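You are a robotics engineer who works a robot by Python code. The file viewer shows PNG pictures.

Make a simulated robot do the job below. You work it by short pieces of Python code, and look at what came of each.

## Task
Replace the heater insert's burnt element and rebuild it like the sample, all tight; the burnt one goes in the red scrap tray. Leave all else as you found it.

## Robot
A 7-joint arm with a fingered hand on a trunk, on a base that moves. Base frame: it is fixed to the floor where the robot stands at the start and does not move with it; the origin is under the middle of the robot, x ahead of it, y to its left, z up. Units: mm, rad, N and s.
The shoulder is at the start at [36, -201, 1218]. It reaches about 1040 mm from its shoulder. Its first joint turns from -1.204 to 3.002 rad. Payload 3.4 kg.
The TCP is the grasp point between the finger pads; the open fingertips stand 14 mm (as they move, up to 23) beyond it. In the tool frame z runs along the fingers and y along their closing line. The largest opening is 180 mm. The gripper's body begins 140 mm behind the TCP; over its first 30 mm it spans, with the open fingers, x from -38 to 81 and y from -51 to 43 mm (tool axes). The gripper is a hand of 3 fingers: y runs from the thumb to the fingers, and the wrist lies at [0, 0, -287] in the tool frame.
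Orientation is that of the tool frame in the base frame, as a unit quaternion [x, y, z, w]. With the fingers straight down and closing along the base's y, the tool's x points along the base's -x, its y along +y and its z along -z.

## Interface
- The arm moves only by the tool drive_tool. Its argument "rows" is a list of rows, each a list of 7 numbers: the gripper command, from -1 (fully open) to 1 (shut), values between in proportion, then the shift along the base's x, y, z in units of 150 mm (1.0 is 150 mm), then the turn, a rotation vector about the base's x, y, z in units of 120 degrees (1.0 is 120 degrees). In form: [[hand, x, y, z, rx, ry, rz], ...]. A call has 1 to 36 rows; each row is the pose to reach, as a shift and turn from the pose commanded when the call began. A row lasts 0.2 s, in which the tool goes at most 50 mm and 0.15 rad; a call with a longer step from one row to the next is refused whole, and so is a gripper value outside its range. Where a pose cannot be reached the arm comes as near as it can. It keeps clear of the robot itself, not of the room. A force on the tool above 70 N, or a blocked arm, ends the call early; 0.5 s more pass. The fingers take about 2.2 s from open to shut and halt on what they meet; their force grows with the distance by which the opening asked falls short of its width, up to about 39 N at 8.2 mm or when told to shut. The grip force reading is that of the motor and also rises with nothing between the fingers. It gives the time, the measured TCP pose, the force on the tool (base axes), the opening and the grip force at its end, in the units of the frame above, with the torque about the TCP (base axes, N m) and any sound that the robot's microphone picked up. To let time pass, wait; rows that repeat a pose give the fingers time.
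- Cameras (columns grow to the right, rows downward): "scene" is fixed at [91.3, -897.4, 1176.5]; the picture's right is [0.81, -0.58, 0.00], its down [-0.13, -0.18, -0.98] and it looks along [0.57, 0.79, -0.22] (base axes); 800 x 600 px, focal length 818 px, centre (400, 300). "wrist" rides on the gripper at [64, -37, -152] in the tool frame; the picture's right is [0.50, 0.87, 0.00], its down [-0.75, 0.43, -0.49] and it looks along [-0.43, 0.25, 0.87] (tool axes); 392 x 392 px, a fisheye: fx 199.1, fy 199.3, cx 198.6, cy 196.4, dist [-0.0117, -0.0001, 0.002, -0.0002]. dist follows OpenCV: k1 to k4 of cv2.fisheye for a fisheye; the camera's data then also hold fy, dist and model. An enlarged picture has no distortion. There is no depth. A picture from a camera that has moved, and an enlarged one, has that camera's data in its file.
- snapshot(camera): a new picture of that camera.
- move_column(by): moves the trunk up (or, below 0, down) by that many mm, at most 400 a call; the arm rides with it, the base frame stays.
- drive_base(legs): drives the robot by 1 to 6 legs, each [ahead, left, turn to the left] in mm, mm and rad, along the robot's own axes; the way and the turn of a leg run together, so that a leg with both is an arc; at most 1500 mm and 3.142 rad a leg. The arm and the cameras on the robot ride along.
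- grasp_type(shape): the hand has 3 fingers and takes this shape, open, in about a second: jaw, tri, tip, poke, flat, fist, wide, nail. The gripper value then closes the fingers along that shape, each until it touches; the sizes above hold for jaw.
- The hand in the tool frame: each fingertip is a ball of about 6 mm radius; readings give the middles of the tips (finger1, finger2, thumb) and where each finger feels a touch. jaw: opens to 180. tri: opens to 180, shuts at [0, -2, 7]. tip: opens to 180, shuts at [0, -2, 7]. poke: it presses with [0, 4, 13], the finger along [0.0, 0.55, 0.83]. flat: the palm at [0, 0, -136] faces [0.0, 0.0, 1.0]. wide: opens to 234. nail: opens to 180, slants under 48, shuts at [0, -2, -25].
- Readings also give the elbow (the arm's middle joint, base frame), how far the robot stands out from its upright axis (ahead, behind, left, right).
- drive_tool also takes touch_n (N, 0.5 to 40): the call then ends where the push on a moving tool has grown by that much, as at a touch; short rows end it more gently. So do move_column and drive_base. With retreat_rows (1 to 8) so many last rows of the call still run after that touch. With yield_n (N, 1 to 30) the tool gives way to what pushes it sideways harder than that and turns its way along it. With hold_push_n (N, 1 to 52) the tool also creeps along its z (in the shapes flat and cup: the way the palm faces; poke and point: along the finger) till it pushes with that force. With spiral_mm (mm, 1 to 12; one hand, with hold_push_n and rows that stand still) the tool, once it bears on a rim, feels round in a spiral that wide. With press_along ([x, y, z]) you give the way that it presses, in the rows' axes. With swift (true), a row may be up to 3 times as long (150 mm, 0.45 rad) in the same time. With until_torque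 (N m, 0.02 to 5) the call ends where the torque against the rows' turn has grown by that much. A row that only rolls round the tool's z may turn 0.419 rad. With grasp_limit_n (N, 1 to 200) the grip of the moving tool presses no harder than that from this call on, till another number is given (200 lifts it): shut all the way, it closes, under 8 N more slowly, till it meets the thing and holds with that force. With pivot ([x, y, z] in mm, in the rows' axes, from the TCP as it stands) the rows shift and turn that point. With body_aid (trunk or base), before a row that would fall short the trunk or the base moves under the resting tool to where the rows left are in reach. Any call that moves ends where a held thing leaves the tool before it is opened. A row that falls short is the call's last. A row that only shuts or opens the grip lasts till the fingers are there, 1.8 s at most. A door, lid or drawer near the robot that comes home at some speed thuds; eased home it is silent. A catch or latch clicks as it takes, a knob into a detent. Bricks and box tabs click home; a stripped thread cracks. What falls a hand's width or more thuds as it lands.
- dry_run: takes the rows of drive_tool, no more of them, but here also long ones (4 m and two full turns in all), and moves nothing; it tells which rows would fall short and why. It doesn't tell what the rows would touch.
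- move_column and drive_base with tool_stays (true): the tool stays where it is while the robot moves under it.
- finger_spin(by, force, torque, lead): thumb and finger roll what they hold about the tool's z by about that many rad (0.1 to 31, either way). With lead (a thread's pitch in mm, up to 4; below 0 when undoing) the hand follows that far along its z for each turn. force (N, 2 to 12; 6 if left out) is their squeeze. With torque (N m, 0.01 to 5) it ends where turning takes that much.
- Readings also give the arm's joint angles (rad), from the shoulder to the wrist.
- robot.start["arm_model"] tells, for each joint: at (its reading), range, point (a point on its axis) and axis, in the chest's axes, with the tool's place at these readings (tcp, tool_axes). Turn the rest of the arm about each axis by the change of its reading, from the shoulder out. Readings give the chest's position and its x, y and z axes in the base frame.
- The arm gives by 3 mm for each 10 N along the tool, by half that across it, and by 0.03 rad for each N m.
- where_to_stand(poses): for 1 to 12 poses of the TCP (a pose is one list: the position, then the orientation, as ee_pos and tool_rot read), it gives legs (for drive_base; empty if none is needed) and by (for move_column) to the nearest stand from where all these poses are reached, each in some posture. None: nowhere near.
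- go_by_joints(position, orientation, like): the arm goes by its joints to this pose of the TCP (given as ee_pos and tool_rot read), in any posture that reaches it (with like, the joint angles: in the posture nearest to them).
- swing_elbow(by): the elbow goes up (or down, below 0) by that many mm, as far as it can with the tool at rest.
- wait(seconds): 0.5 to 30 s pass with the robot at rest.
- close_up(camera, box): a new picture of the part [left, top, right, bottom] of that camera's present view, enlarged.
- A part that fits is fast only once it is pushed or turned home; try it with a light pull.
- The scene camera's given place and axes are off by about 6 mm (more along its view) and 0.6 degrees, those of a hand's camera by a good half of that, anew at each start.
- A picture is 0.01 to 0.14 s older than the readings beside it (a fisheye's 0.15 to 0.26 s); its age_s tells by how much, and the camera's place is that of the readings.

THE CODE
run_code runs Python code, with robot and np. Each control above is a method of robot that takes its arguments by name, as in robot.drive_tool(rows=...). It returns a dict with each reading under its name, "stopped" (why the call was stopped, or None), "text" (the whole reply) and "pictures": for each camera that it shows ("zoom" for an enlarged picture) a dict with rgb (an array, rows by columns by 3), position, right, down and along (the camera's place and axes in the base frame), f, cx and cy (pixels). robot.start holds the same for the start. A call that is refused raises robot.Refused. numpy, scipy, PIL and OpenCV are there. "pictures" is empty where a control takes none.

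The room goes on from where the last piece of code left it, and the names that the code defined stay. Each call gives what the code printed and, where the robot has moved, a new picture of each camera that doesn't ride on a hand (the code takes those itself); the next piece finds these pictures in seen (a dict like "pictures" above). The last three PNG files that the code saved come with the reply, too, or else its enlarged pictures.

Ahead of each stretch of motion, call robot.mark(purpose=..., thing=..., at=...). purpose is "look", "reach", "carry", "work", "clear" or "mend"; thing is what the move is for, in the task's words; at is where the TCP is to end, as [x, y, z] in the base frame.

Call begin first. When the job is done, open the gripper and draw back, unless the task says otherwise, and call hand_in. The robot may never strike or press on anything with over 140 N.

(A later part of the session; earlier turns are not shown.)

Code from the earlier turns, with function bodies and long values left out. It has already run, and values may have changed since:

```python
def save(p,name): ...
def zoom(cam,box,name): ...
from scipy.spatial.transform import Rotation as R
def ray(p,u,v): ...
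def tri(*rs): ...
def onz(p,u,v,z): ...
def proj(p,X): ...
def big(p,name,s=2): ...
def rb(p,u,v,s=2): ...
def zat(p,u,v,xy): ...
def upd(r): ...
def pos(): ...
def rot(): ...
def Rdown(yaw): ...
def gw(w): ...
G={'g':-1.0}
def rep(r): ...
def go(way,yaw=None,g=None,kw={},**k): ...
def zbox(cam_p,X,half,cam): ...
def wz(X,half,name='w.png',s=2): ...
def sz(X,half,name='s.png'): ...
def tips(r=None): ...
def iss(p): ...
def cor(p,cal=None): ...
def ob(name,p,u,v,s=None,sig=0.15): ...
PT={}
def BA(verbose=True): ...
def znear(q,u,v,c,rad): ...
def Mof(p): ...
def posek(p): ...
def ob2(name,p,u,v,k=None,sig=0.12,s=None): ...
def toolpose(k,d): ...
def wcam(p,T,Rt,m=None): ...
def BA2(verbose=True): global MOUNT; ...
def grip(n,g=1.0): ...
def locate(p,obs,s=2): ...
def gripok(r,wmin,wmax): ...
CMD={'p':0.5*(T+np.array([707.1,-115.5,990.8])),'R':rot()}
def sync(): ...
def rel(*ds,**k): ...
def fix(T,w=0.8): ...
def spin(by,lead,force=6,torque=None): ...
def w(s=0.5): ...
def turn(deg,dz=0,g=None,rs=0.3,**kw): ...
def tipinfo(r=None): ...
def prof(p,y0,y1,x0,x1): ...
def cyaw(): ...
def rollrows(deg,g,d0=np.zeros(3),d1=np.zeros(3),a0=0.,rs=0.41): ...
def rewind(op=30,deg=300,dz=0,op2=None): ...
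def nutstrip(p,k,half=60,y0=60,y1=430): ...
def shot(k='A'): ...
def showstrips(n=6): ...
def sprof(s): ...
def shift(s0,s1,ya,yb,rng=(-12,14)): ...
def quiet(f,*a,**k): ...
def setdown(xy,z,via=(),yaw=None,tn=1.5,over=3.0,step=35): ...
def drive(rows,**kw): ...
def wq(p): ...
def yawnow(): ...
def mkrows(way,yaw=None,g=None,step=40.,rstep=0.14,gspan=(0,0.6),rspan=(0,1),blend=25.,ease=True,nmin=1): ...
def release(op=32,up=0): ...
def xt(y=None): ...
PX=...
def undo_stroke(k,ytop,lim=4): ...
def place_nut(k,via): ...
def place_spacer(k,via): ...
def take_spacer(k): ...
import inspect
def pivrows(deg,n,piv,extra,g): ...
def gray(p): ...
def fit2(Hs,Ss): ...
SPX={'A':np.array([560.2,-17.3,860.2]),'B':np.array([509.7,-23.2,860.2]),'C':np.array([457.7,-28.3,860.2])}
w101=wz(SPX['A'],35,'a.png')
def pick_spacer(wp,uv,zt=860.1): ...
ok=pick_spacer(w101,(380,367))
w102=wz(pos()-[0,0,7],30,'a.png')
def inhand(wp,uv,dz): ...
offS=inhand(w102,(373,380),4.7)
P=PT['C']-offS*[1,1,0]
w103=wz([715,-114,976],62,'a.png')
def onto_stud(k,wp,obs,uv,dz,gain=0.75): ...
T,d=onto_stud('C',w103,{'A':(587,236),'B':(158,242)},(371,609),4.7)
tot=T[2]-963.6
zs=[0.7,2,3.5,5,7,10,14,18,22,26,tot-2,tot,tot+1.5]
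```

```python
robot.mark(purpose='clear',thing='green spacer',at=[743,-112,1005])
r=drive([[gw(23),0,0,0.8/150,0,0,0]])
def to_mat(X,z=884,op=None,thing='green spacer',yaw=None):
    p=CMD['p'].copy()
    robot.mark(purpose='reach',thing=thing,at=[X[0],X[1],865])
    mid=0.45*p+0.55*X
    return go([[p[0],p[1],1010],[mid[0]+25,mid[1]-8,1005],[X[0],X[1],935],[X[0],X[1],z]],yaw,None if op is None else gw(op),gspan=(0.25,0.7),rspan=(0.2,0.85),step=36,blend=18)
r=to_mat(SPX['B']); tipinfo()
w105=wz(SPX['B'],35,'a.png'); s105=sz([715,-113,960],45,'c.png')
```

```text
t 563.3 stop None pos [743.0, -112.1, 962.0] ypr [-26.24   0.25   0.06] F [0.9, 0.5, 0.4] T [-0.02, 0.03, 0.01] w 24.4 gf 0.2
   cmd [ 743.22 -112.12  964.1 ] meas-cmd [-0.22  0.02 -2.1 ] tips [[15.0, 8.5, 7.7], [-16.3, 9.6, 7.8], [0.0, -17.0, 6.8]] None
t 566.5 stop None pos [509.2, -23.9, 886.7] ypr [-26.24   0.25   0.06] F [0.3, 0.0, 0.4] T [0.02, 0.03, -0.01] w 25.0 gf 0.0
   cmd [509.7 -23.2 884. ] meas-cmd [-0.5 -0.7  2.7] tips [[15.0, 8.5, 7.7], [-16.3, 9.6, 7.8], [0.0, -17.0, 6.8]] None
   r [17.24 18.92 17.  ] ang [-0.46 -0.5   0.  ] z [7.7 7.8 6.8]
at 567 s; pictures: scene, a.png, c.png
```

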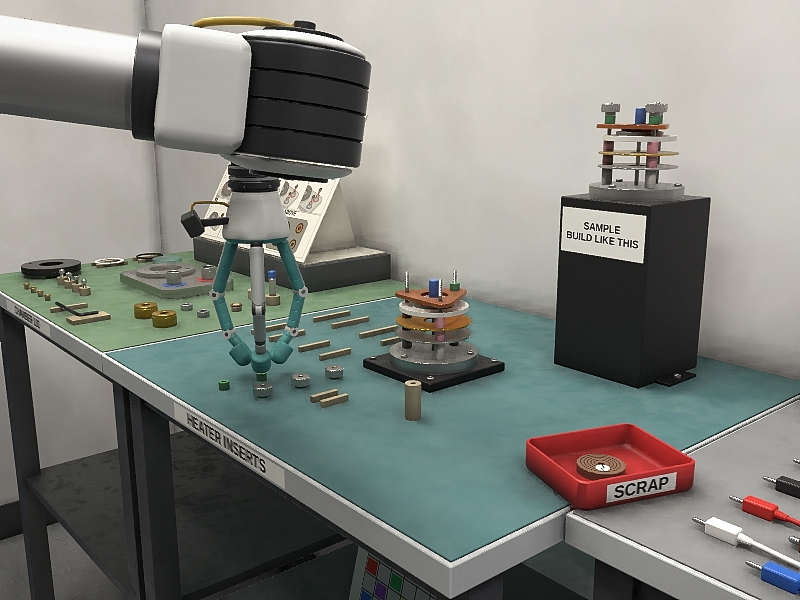

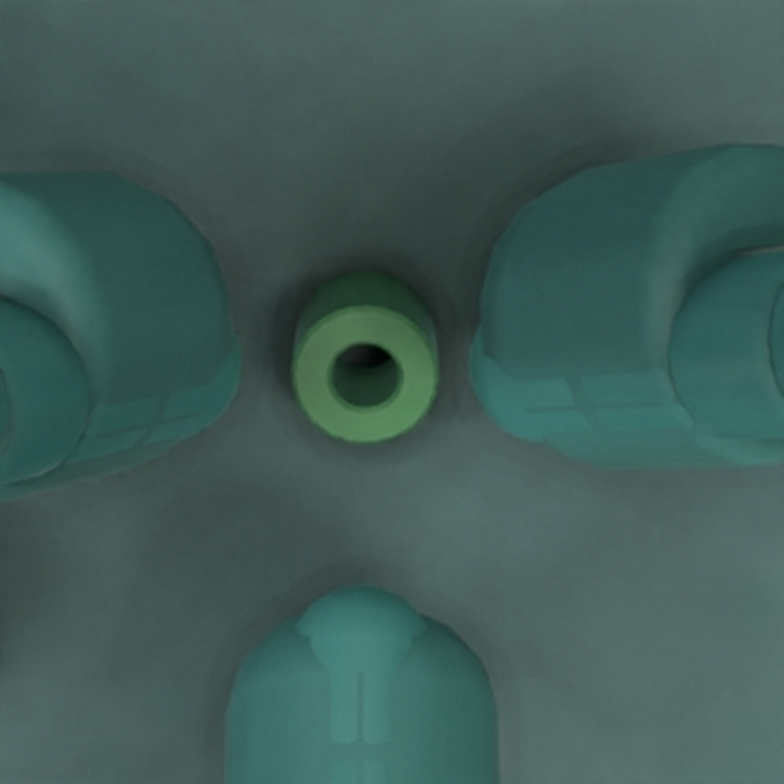

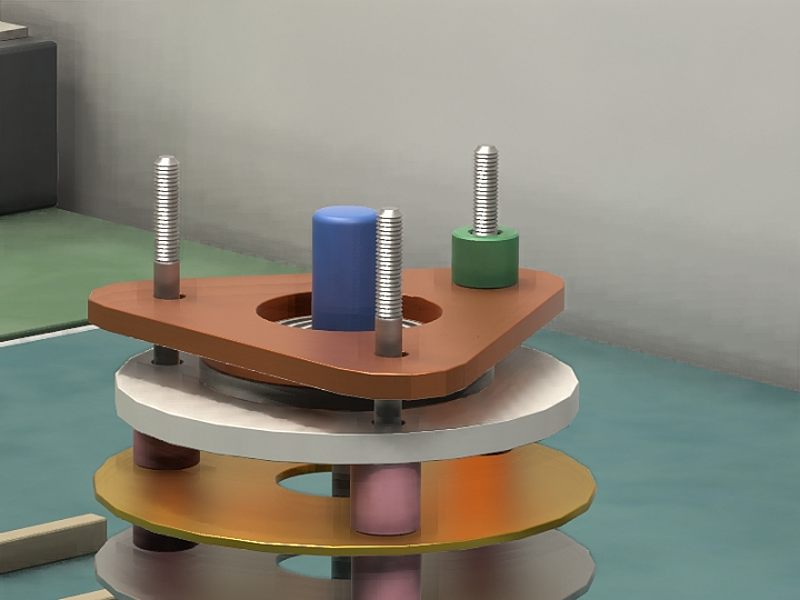

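```python
def pick_spacer(wp,uv,zt=860.1):
    X=onz(wq(wp),uv[0]/2,uv[1]/2,zt); d=X-pos(); print('spacer',X,'d',d)
    p=0.5*(CMD['p']+d)+0.5*X; zc=864.7
    r=go([[p[0],p[1],zc+8],[p[0],p[1],zc]],step=7,blend=2,kw=dict(touch_n=2.5))
    r=drive([[gw(9),0,0,0,0,0,0]],grasp_limit_n=2); rad,ang,zz=tipinfo()
    return (not r['stopped']) and rad.mean()>10
def carry_to_stud(k,thing,zend,z0=995):
    robot.mark(purpose='carry',thing=thing,at=[PT[k][0],PT[k][1],zend])
    r=rel([0,0,16],step=6); rad,ang,zz=tipinfo()
    t=r.get('touch')
    if r['stopped'] or t is None or sum(x is not None for x in t)<3: print('grip?'); return False
    p=CMD['p'].copy(); P=PT[k]-[0.4,0.4,0]; mid=0.5*(p+P)
    r=go([[p[0]+8,p[1]-3,940],[mid[0]-10,mid[1],1012],[P[0],P[1],1015],[P[0],P[1],z0]],step=36,blend=18); tipinfo()
    return not r['stopped']
ok=pick_spacer(w105,(366,376)) and carry_to_stud('B','green spacer, onto the near right stud',964); print(ok)
w106=wz([707,-120,976],62,'a.png'); s106=sz([700,-135,980],35,'c.png')
print({k:np.round(proj(wq(w106),PT[k])*2,1) for k in ('A','B','C','pin')})
```

```text
spacer [509.29 -23.26 860.1 ] d [  0.09   0.64 -26.6 ]
t 568.1 stop None pos [509.2, -22.1, 864.8] ypr [-26.24   0.25   0.06] F [-0.2, 0.2, -0.3] T [-0.01, -0.02, -0.03] w 25.0 gf 0.0
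   cmd [509.54 -22.91 864.7 ] meas-cmd [-0.34  0.81  0.1 ] tips [[15.0, 8.5, 7.7], [-16.3, 9.6, 7.8], [0.0, -17.0, 6.8]] None
t 569.6 stop None pos [509.2, -22.1, 864.9] ypr [-26.24   0.25   0.06] F [0.1, 0.3, -0.1] T [0.03, 0.03, 0.0] w 13.6 gf 2.5
   cmd [509.54 -22.91 864.7 ] meas-cmd [-0.34  0.81  0.2 ] tips [[10.2, 5.6, 6.3], [-10.1, 6.0, 6.0], [0.2, -12.1, 7.5]] [[4.8, 2.1, 5.8], [-5.6, 1.9, 6.2], [-0.8, -5.7, 7.5]]
   r [11.64 11.75 12.1 ] ang [-1.23 -0.71  0.95] z [6.3 6.  7.5]
t 570.7 stop None pos [507.8, -24.9, 879.3] ypr [-26.24   0.28   0.17] F [0.5, 0.4, -0.2] T [0.01, 0.02, -0.02] w 13.5 gf 1.7
   cmd [509.54 -22.91 880.7 ] meas-cmd [-1.74 -1.99 -1.4 ] tips [[10.2, 5.6, 6.3], [-10.1, 6.0, 6.0], [0.2, -12.1, 7.5]] [[4.8, 2.4, 6.3], [-5.8, 1.5, 5.8], [0.0, -6.0, 7.0]]
   r [11.64 11.75 12.1 ] ang [-1.23 -0.71  0.95] z [6.3 6.  7.5]
t 573.7 stop None pos [694.1, -148.0, 995.1] ypr [-26.24   0.25   0.06] F [-0.2, 0.1, 0.8] T [0.02, 0.05, -0.01] w 13.1 gf 1.8
   cmd [ 691.68 -147.79  995.  ] meas-cmd [ 2.42 -0.21  0.1 ] tips [[9.0, 6.1, 7.6], [-10.1, 6.0, 6.8], [-0.1, -10.7, 6.5]] [[4.8, 2.8, 7.3], [-6.9, 3.4, 7.0], [0.7, -6.0, 6.7]]
   r [10.87 11.75 10.7 ] ang [ 4.13 -0.71 -0.54] z [7.6 6.8 6.5]
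True
{'A': array([582.9, 288.1]), 'B': array([198.8, 293.3]), 'C': array([371.9, 562.3]), 'pin': array([379.4, 370.7])}
at 574 s; pictures: scene, a.png, c.png
```

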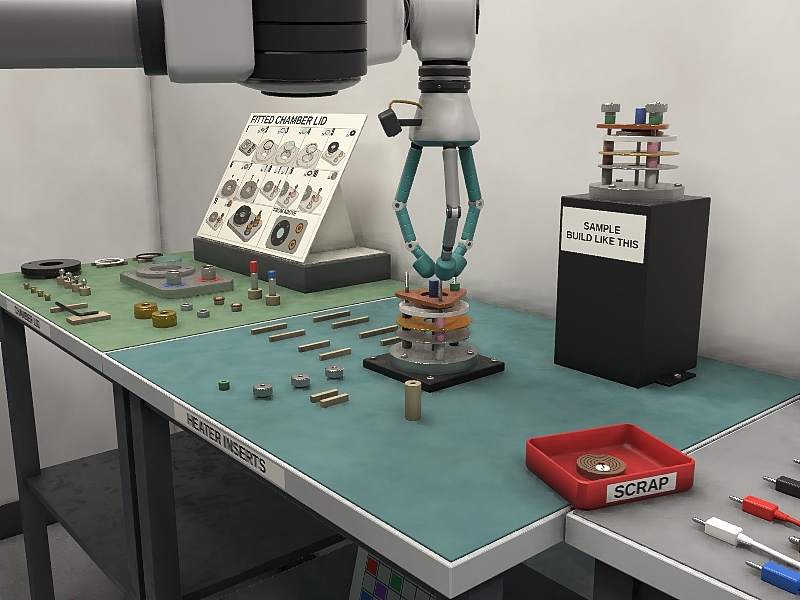

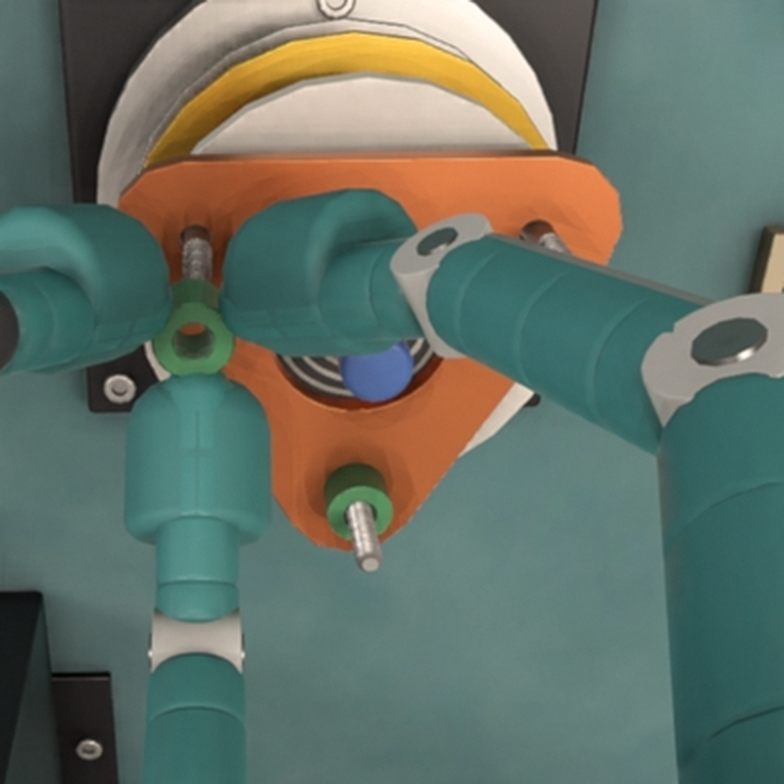

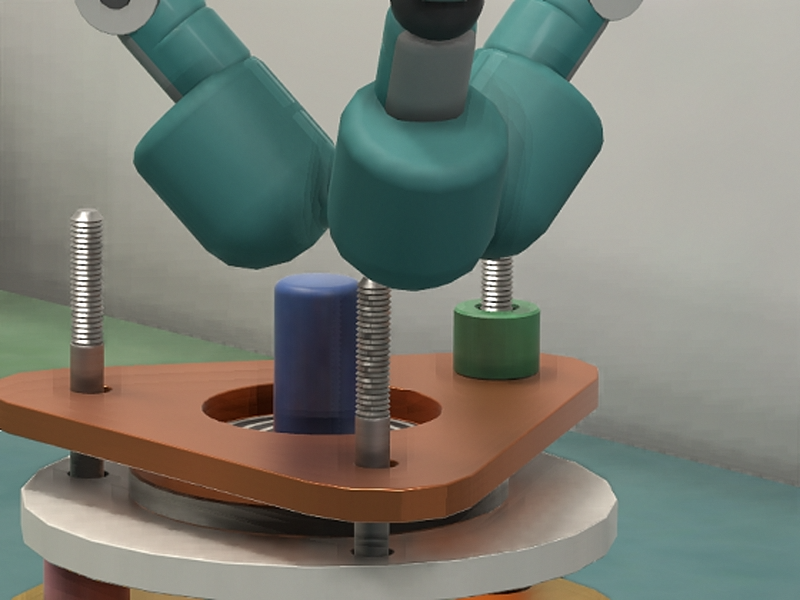

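```python
T,d=onto_stud('B',w106,{'C':(370,564),'s3':(119,388)},(193,340),4.7)
def slide_on(T,d,zend=963.9,tn=1.8):
    tot=T[2]-zend
    zs=[0.7,2,3.5,5,7,10,14,18,22,26,tot-2,tot]
    return drive([[G['g'],d[0]/150,d[1]/150,-z/150,0,0,0] for z in zs],touch_n=tn)
r=slide_on(T,d); tipinfo()
w107=wz([700,-130,965],55,'a.png'); s107=sz([700,-135,965],35,'c.png')
```

```text
true tcp [ 694.7  -147.42  993.8 ] d [ 0.6   0.58 -1.3   0.05 -0.1   0.07] cost 3.6
part [ 694.45 -147.47  989.1 ] needs [-2.37  0.08]
t 575.5 stop stopped in row 7: the force on the tool changed by as much as was asked; the commanded pose now lies on the row's line, as far along as the tool got pos [689.3, -149.0, 988.7] ypr [-26.24   0.25   0.06] F [-0.6, 0.7, 0.4] T [0.03, -0.01, -0.01] w 11.3 gf 1.8
   cmd [ 691.3  -147.78  988.58] meas-cmd [-2.   -1.22  0.12] tips [[10.0, 6.4, 7.4], [-10.1, 6.1, 7.1], [-0.1, -10.8, 6.7]] [[5.4, 1.9, 8.4], [-6.7, 2.7, 7.9], [0.4, -6.3, 6.8]]
   r [11.87 11.8  10.8 ] ang [ 2.62 -1.13 -0.53] z [7.4 7.1 6.7]
at 576 s; pictures: scene, a.png, c.png
```

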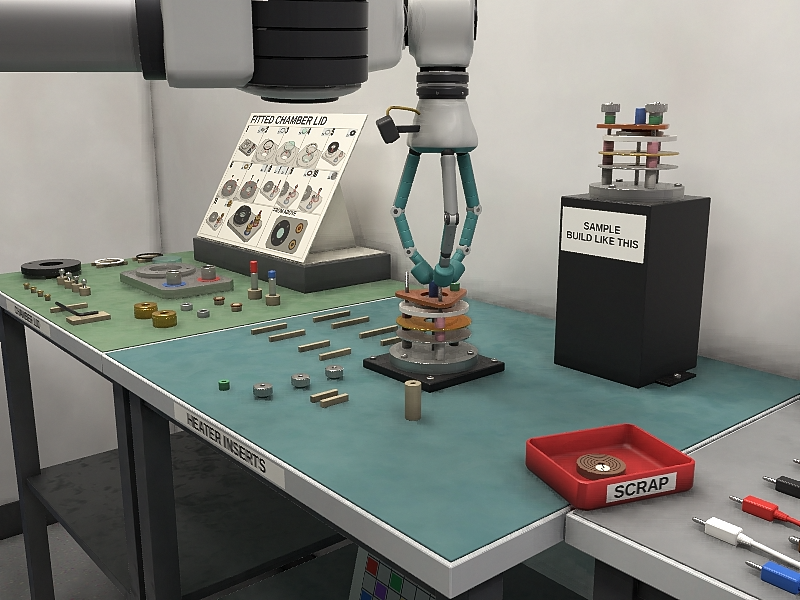

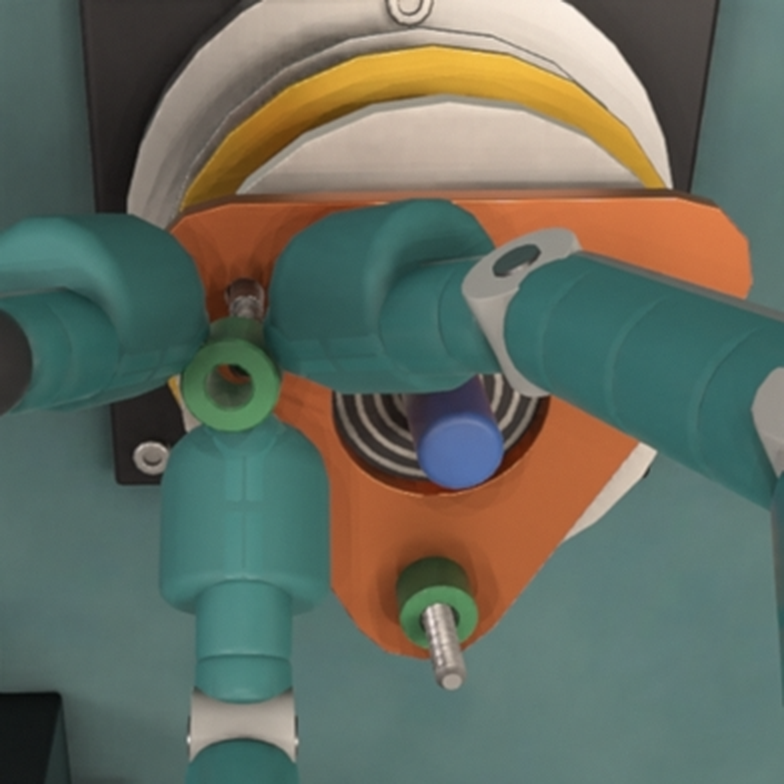

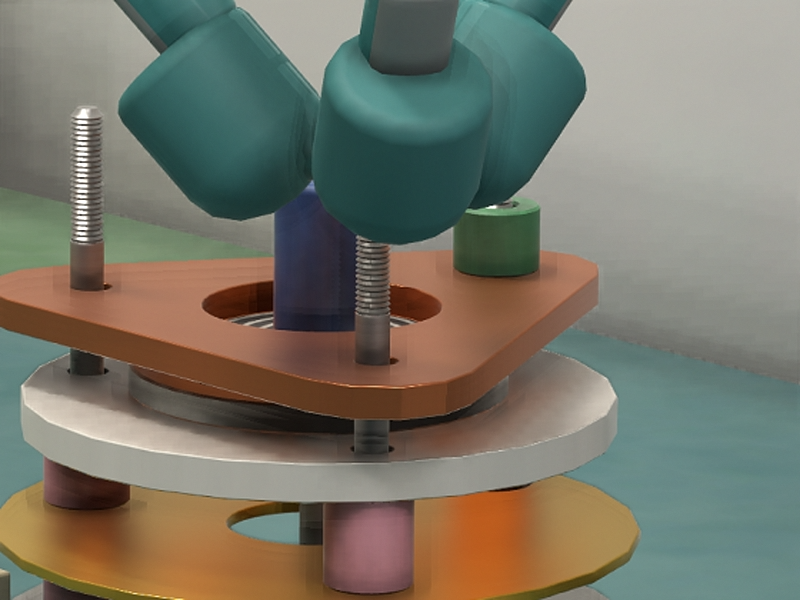

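```python
import re
def drive(rows,**kw):
    rows=[[float(x) for x in w] for w in rows]
    p0=CMD['p'].copy(); R0=CMD['R']
    r=upd(robot.drive_tool(rows=rows,**kw)); G['g']=rows[-1][0]; rep(r)
    D=np.array(rows[-1][1:4])*150
    m=re.search(r'row (\d+)',r['stopped'] or '')
    if r['stopped'] and "row's line" in r['stopped'] and m:
        n=int(m.group(1))-1; G['g']=rows[n][0]
        a=np.array(rows[n-1][1:4])*150 if n>0 else np.zeros(3); b=np.array(rows[n][1:4])*150
        if np.linalg.norm(b-a)>0.3:
            u=(b-a)/np.linalg.norm(b-a); CMD['p']=p0+a+u*((pos()-p0-a)@u)
        else: CMD['p']=p0+b
        if np.abs(np.array(rows)[:,4:7]).max()>1e-6: CMD['R']=rot()
    elif r['stopped'] or any(k in kw for k in ('hold_push_n','yield_n','spiral_mm')): sync()
    else:
        CMD['p']=p0+D; CMD['R']=R.from_rotvec(np.array(rows[-1][4:7])*np.radians(120))*R0
    print('   cmd',CMD['p'],'meas-cmd',pos()-CMD['p'],'tips',r['fingertips'],r.get('touch'))
    return r
CMD['p']=np.array([691.68+d[0],-147.79+d[1],988.7])
T,d2=onto_stud('B',w107,{'C':(451,680),'s3':(151,458)},(231,385),4.0)
print(proj(wq(w107),np.array([692.08,-147.39,949.3]))*2)
```

```text
true tcp [ 690.69 -148.75  987.42] d [ 1.39  0.25 -1.28  0.11 -0.08  0.06] cost 4.7
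part [ 691.71 -149.17  983.42] needs [0.37 1.78]
[246.71 299.35]
at 576 s; pictures: none, as the robot has not moved
```

```python
d=np.array([0.8,1.1]); tot=T[2]-963.9+0.5
r=drive([[G['g'],d[0]*s/150,d[1]*s/150,-z/150,0,0,0] for s,z in [(1,-0.3),(1,1),(1,2.5),(1,4.5),(1,7),(1,11),(1,15),(1,19),(1,tot-2),(1,tot)]],touch_n=2.2); tipinfo()
w108=wz([700,-130,965],55,'a.png'); s108=sz([700,-135,965],35,'c.png')
```

```text
t 578.3 stop None pos [689.9, -146.1, 967.6] ypr [-26.24   0.25   0.06] F [-0.3, 0.6, 1.5] T [-0.01, 0.01, 0.0] w 12.1 gf 1.9
   cmd [ 690.7  -146.63  964.68] meas-cmd [-0.8   0.53  2.92] tips [[9.0, 6.0, 7.0], [-9.7, 5.7, 7.2], [-0.1, -10.8, 6.7]] [[5.0, 3.6, 6.7], [-6.9, 3.0, 6.4], [0.5, -6.0, 6.9]]
   r [10.82 11.25 10.8 ] ang [ 3.69 -0.44 -0.53] z [7.  7.2 6.7]
at 578 s; pictures: scene, a.png, c.png
```

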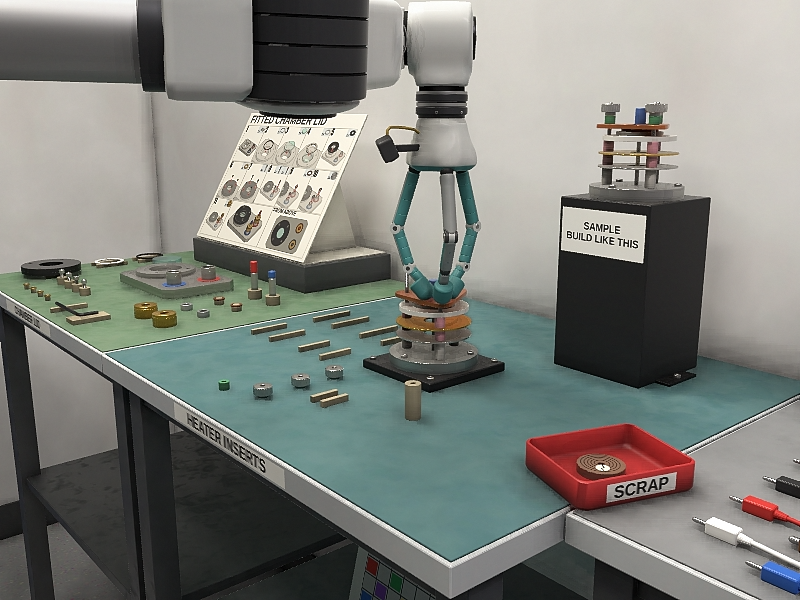

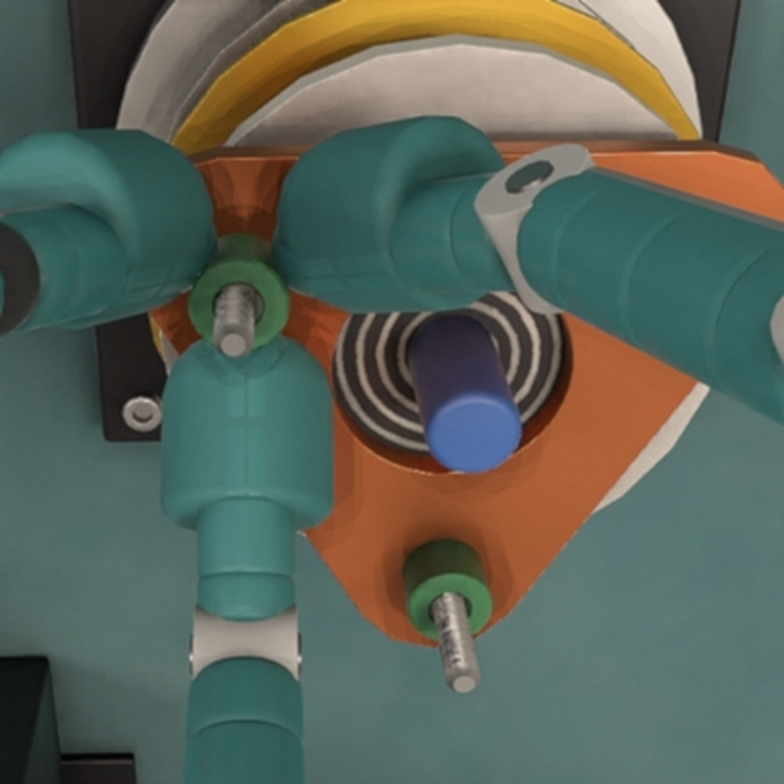

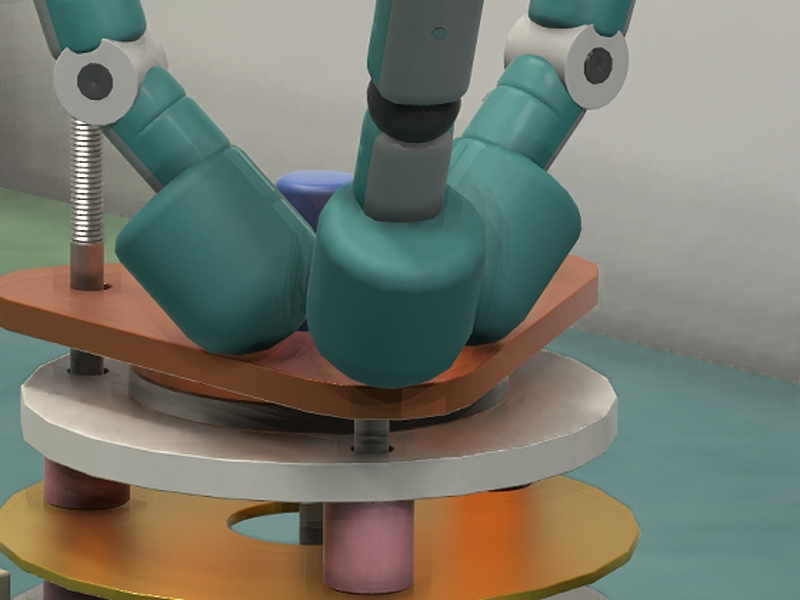

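```python
robot.mark(purpose='clear',thing='green spacer',at=[691,-147,1005])
r=drive([[G['g'],0.8/150,-0.3/150,-1.5/150,0,0,0],[gw(23),0.8/150,-0.3/150,-1.5/150,0,0,0]])
r=to_mat(SPX['C']); tipinfo()
w109=wz(SPX['C'],35,'a.png'); s109=sz([715,-113,960],45,'c.png')
```

```text
t 579.8 stop None pos [692.1, -147.1, 965.0] ypr [-26.24   0.25   0.06] F [-0.9, 0.2, 0.9] T [0.01, -0.03, -0.04] w 23.3 gf 0.0
   cmd [ 691.5  -146.93  963.18] meas-cmd [ 0.6  -0.17  1.82] tips [[15.9, 9.1, 7.0], [-14.3, 8.9, 7.5], [-0.2, -18.4, 6.7]] None
t 583.2 stop None pos [458.5, -27.8, 887.1] ypr [-26.24   0.25   0.06] F [-0.3, 0.9, 0.4] T [0.02, -0.02, 0.01] w 23.6 gf 0.0
   cmd [457.7 -28.3 884. ] meas-cmd [0.8 0.5 3.1] tips [[15.9, 9.0, 6.9], [-14.3, 8.9, 7.5], [-0.2, -18.4, 6.7]] None
   r [18.27 16.84 18.4 ] ang [-0.49 -1.9  -0.62] z [6.9 7.5 6.7]
at 583 s; pictures: scene, a.png, c.png
```

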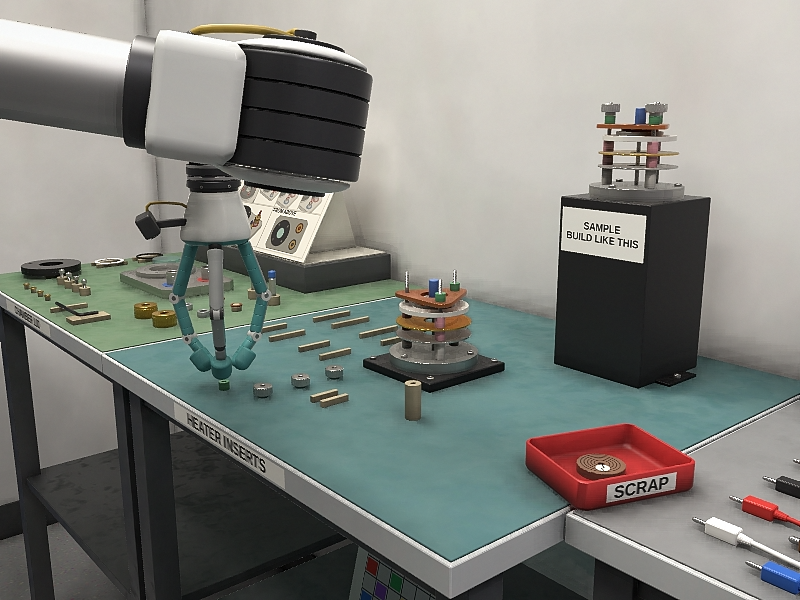

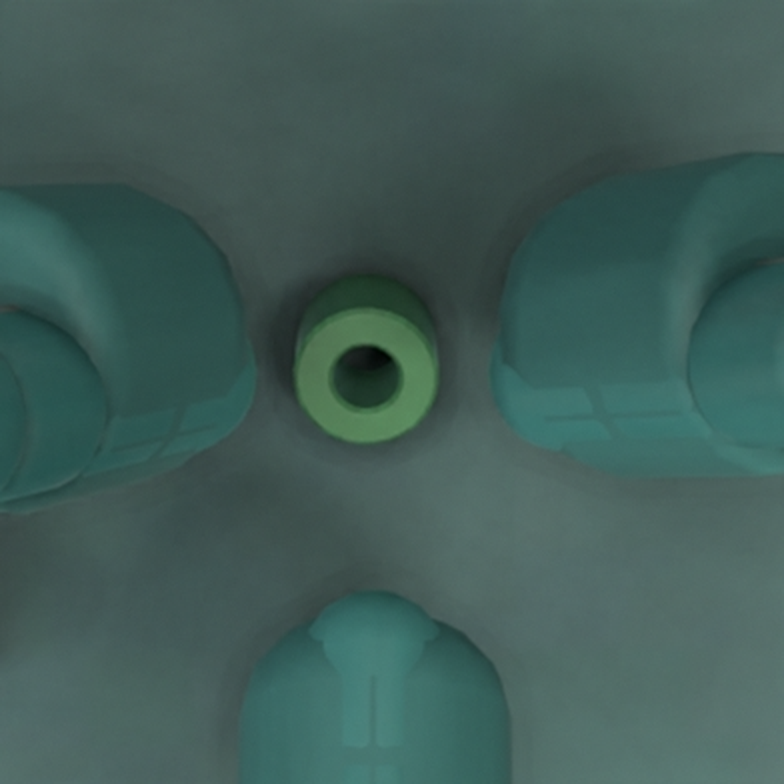

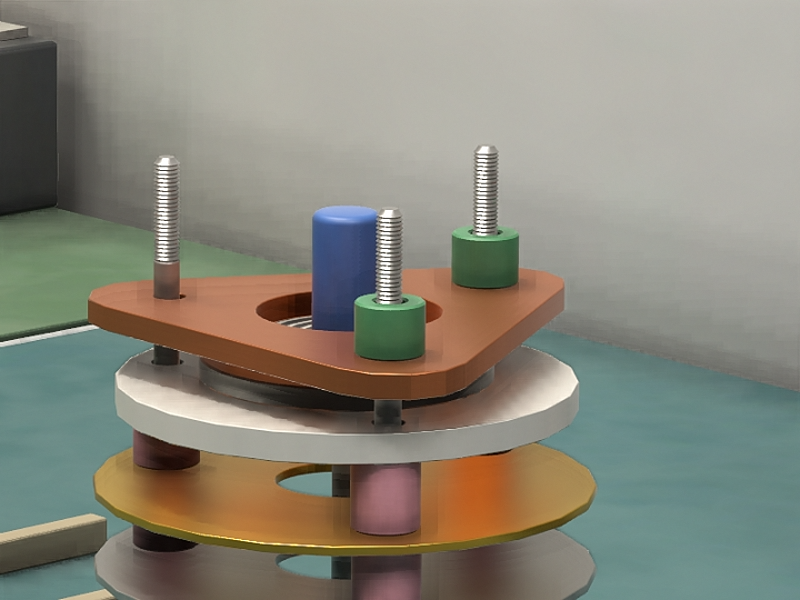

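```python
ok=pick_spacer(w109,(367,377)) and carry_to_stud('A','green spacer, onto the near left stud',964,z0=997); print(ok)
w110=wz([707,-108,976],62,'a.png'); s110=sz([692,-95,980],35,'c.png')
print({k:np.round(proj(wq(w110),PT[k])*2,1) for k in ('A','B','C','pin','s1','s2','s3')})
```

```text
spacer [457.82 -28.11 860.1 ] d [ -0.68  -0.31 -27.  ]
t 584.6 stop None pos [456.6, -27.6, 867.4] ypr [-26.24   0.25   0.06] F [0.1, 0.4, 0.1] T [-0.01, -0.01, 0.0] w 23.6 gf 0.0
   cmd [457.42 -28.36 864.7 ] meas-cmd [-0.82  0.76  2.7 ] tips [[15.9, 9.0, 6.9], [-14.3, 8.9, 7.5], [-0.2, -18.4, 6.7]] None
t 585.8 stop None pos [456.4, -27.7, 867.2] ypr [-26.24   0.25   0.06] F [1.0, -0.6, 0.5] T [-0.02, 0.0, 0.01] w 11.4 gf 1.9
   cmd [457.42 -28.36 864.7 ] meas-cmd [-1.02  0.66  2.5 ] tips [[10.8, 6.4, 6.8], [-9.0, 6.1, 7.1], [0.5, -10.5, 7.2]] [[5.7, 3.0, 6.2], [-4.6, 1.3, 7.4], [0.3, -5.8, 7.3]]
   r [12.55 10.87 10.51] ang [ 0.65 -4.13  2.73] z [6.8 7.1 7.2]
t 587.2 stop None pos [457.2, -28.7, 881.0] ypr [-26.24   0.25   0.06] F [0.1, -0.6, 0.2] T [-0.01, -0.01, -0.01] w 12.1 gf 2.2
   cmd [457.42 -28.36 880.7 ] meas-cmd [-0.22 -0.34  0.3 ] tips [[10.8, 6.4, 6.8], [-9.0, 6.1, 7.1], [0.5, -10.5, 7.2]] [[5.9, 3.1, 6.2], [-5.4, 2.3, 6.8], [0.3, -5.8, 6.9]]
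   r [12.55 10.87 10.51] ang [ 0.65 -4.13  2.73] z [6.8 7.1 7.2]
t 590.0 stop None pos [686.2, -85.6, 996.3] ypr [-26.24   0.39   0.15] F [0.1, -0.4, 0.1] T [0.0, 0.01, 0.03] w 12.1 gf 2.1
   cmd [686.77 -85.84 997.  ] meas-cmd [-0.57  0.24 -0.7 ] tips [[10.8, 6.4, 6.8], [-9.0, 6.1, 7.1], [0.5, -10.5, 7.2]] [[6.6, 2.9, 6.0], [-5.8, 2.1, 7.6], [0.6, -5.7, 6.6]]
   r [12.55 10.87 10.51] ang [ 0.65 -4.13  2.73] z [6.8 7.1 7.2]
True
{'A': array([539.4, 279.5]), 'B': array([159.3, 284.9]), 'C': array([378.7, 549.8]), 'pin': array([367.3, 360.3]), 's1': array([642.1, -54.4]), 's2': array([170.7, -45.8]), 's3': array([242.1, 373.4])}
at 590 s; pictures: scene, a.png, c.png
```

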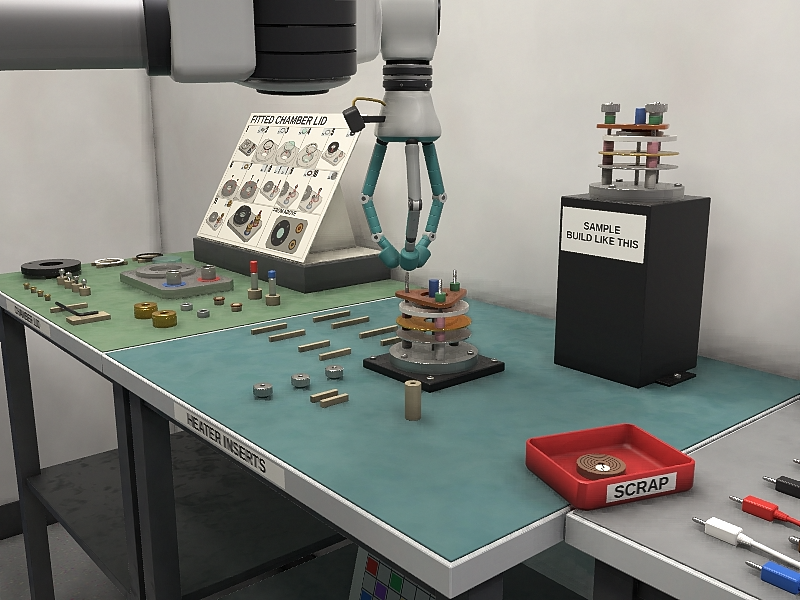

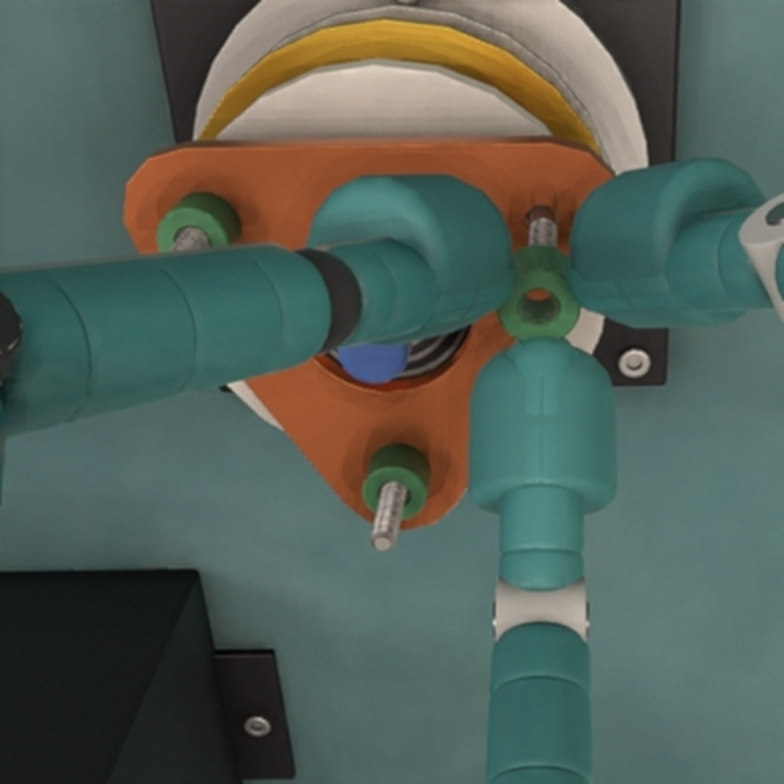

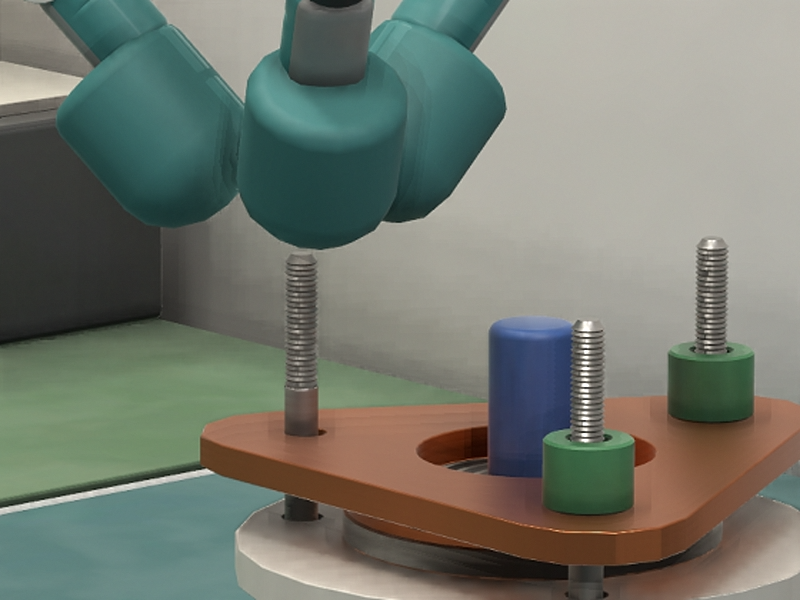

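```python
PT['s4']=PT['s1']+PT['s3']-PT['s2']
T,d=onto_stud('A',w110,{'C':(382,542),'s4':(634,363)},(539,306),6.3,gain=0.6)
if np.linalg.norm(d)<1.0:
    r=slide_on(T,d,zend=965.2); tipinfo()
else:
    r=drive([[G['g'],d[0]/150,d[1]/150,-1/150,0,0,0],[G['g'],d[0]/150,d[1]/150,-2.5/150,0,0,0]],touch_n=1.8)
w111=wz([707,-108,970],62,'a.png'); s111=sz([692,-95,970],35,'c.png')
print({k:np.round(proj(wq(w111),PT[k])*2,1) for k in ('A','B','C','pin','s4')})
```

```text
true tcp [686.76 -85.97 997.92] d [ 0.56 -0.37  1.62  0.05  0.03  0.03] cost 2.6
part [686.19 -85.85 991.62] needs [0.98 0.4 ]
t 592.8 stop None pos [686.8, -86.8, 965.8] ypr [-26.24   0.28   0.17] F [-0.9, 0.9, 1.2] T [0.01, 0.03, -0.04] w 12.2 gf 1.9
   cmd [687.36 -85.6  964.28] meas-cmd [-0.56 -1.2   1.52] tips [[10.8, 6.4, 6.8], [-9.0, 6.1, 7.1], [0.5, -10.5, 7.2]] [[7.0, 3.5, 6.9], [-4.5, 3.8, 6.8], [0.0, -5.6, 6.9]]
   r [12.55 10.87 10.51] ang [ 0.65 -4.13  2.73] z [6.8 7.1 7.2]
{'A': array([553.9, 279.9]), 'B': array([111.4, 285.9]), 'C': array([369.8, 575.9]), 'pin': array([355.5, 365.3]), 's4': array([653.5, 336.9])}
at 593 s; pictures: scene, a.png, c.png
```

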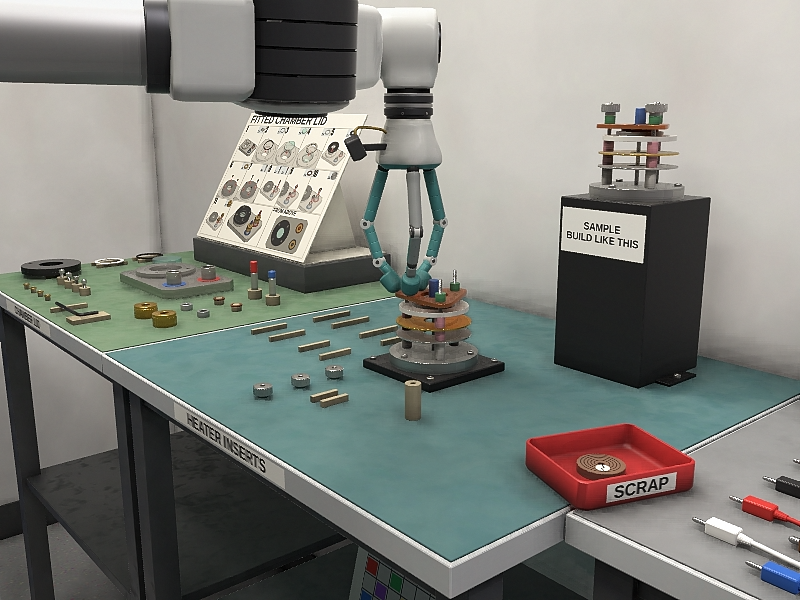

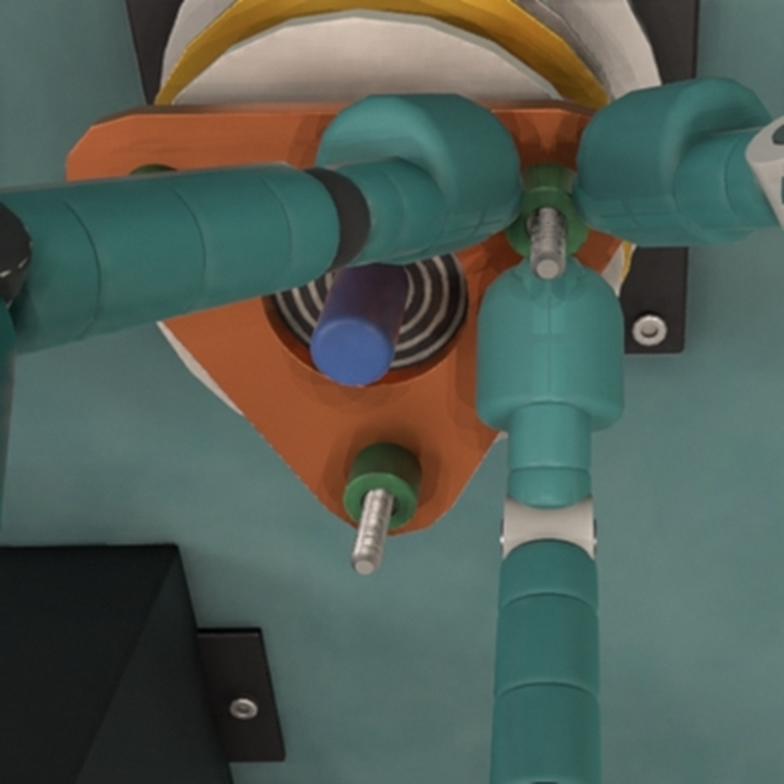

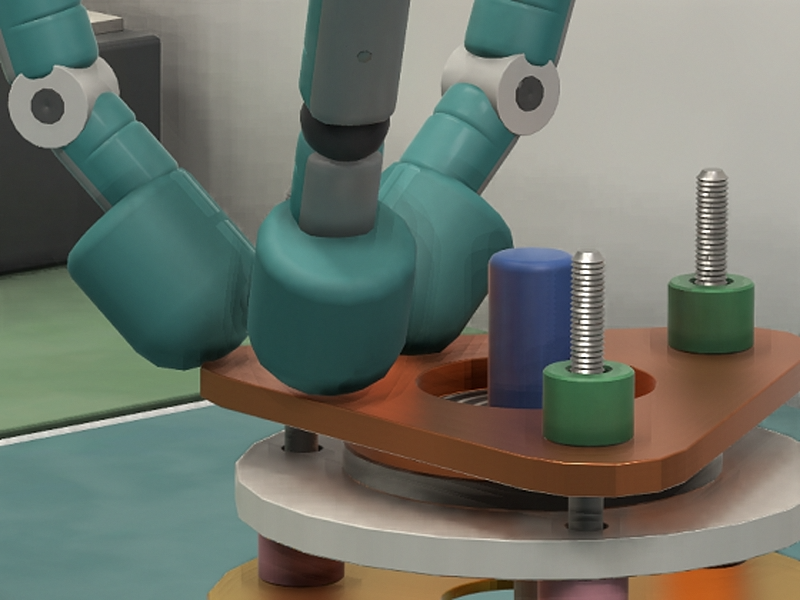

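```python
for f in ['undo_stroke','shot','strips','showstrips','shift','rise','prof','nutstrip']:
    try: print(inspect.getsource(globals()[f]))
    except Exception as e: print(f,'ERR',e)
try: print(PX)
except Exception as e: print(e)
robot.mark(purpose='clear',thing='green spacer',at=[687,-85.6,1005])
r=drive([[gw(23),0,0,0.5/150,0,0,0]])
NPX={'A':np.array([587.2,-70.2,863.6]),'B':np.array([536.3,-75.8,863.6]),'C':np.array([484.5,-80.6,863.6])}
r=to_mat(NPX['A'],z=888,op=32,thing='thumb nut',yaw=94); tipinfo()
w112=wz(NPX['A'],35,'a.png'); s112=sz([705,-109,975],33,'c.png')
```

```text
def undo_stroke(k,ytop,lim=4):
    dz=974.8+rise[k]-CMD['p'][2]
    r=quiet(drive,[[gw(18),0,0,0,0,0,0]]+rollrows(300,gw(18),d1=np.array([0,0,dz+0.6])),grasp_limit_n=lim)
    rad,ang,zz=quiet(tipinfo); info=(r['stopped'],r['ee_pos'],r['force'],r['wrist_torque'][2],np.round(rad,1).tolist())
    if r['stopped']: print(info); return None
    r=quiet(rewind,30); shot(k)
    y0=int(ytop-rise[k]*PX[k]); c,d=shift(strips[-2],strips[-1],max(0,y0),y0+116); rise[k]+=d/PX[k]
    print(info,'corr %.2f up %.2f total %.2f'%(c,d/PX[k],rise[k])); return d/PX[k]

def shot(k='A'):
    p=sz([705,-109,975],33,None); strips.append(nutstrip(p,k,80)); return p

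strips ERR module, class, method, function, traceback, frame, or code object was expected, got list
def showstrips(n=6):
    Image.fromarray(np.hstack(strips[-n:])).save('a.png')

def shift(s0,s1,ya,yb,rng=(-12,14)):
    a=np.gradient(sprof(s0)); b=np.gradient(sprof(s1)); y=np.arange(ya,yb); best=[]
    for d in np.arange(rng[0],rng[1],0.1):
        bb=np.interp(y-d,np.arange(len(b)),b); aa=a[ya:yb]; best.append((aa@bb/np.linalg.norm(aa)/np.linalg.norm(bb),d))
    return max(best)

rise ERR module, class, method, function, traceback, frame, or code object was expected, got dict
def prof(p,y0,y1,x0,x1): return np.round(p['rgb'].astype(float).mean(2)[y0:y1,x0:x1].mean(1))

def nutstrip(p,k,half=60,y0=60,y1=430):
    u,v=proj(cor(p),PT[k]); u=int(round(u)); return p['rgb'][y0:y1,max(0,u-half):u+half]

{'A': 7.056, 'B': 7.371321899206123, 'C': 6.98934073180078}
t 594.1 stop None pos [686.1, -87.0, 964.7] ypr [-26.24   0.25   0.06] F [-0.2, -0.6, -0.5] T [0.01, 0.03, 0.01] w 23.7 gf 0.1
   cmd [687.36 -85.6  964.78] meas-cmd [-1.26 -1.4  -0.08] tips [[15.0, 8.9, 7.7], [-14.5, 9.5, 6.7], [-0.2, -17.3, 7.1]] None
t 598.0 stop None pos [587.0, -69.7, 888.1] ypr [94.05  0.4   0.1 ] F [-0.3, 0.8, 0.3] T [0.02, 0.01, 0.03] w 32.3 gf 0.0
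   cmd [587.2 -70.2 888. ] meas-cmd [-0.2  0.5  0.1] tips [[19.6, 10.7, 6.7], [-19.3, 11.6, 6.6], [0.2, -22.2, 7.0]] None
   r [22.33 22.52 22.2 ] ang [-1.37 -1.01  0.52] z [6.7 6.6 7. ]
at 598 s; pictures: scene, a.png, c.png
```

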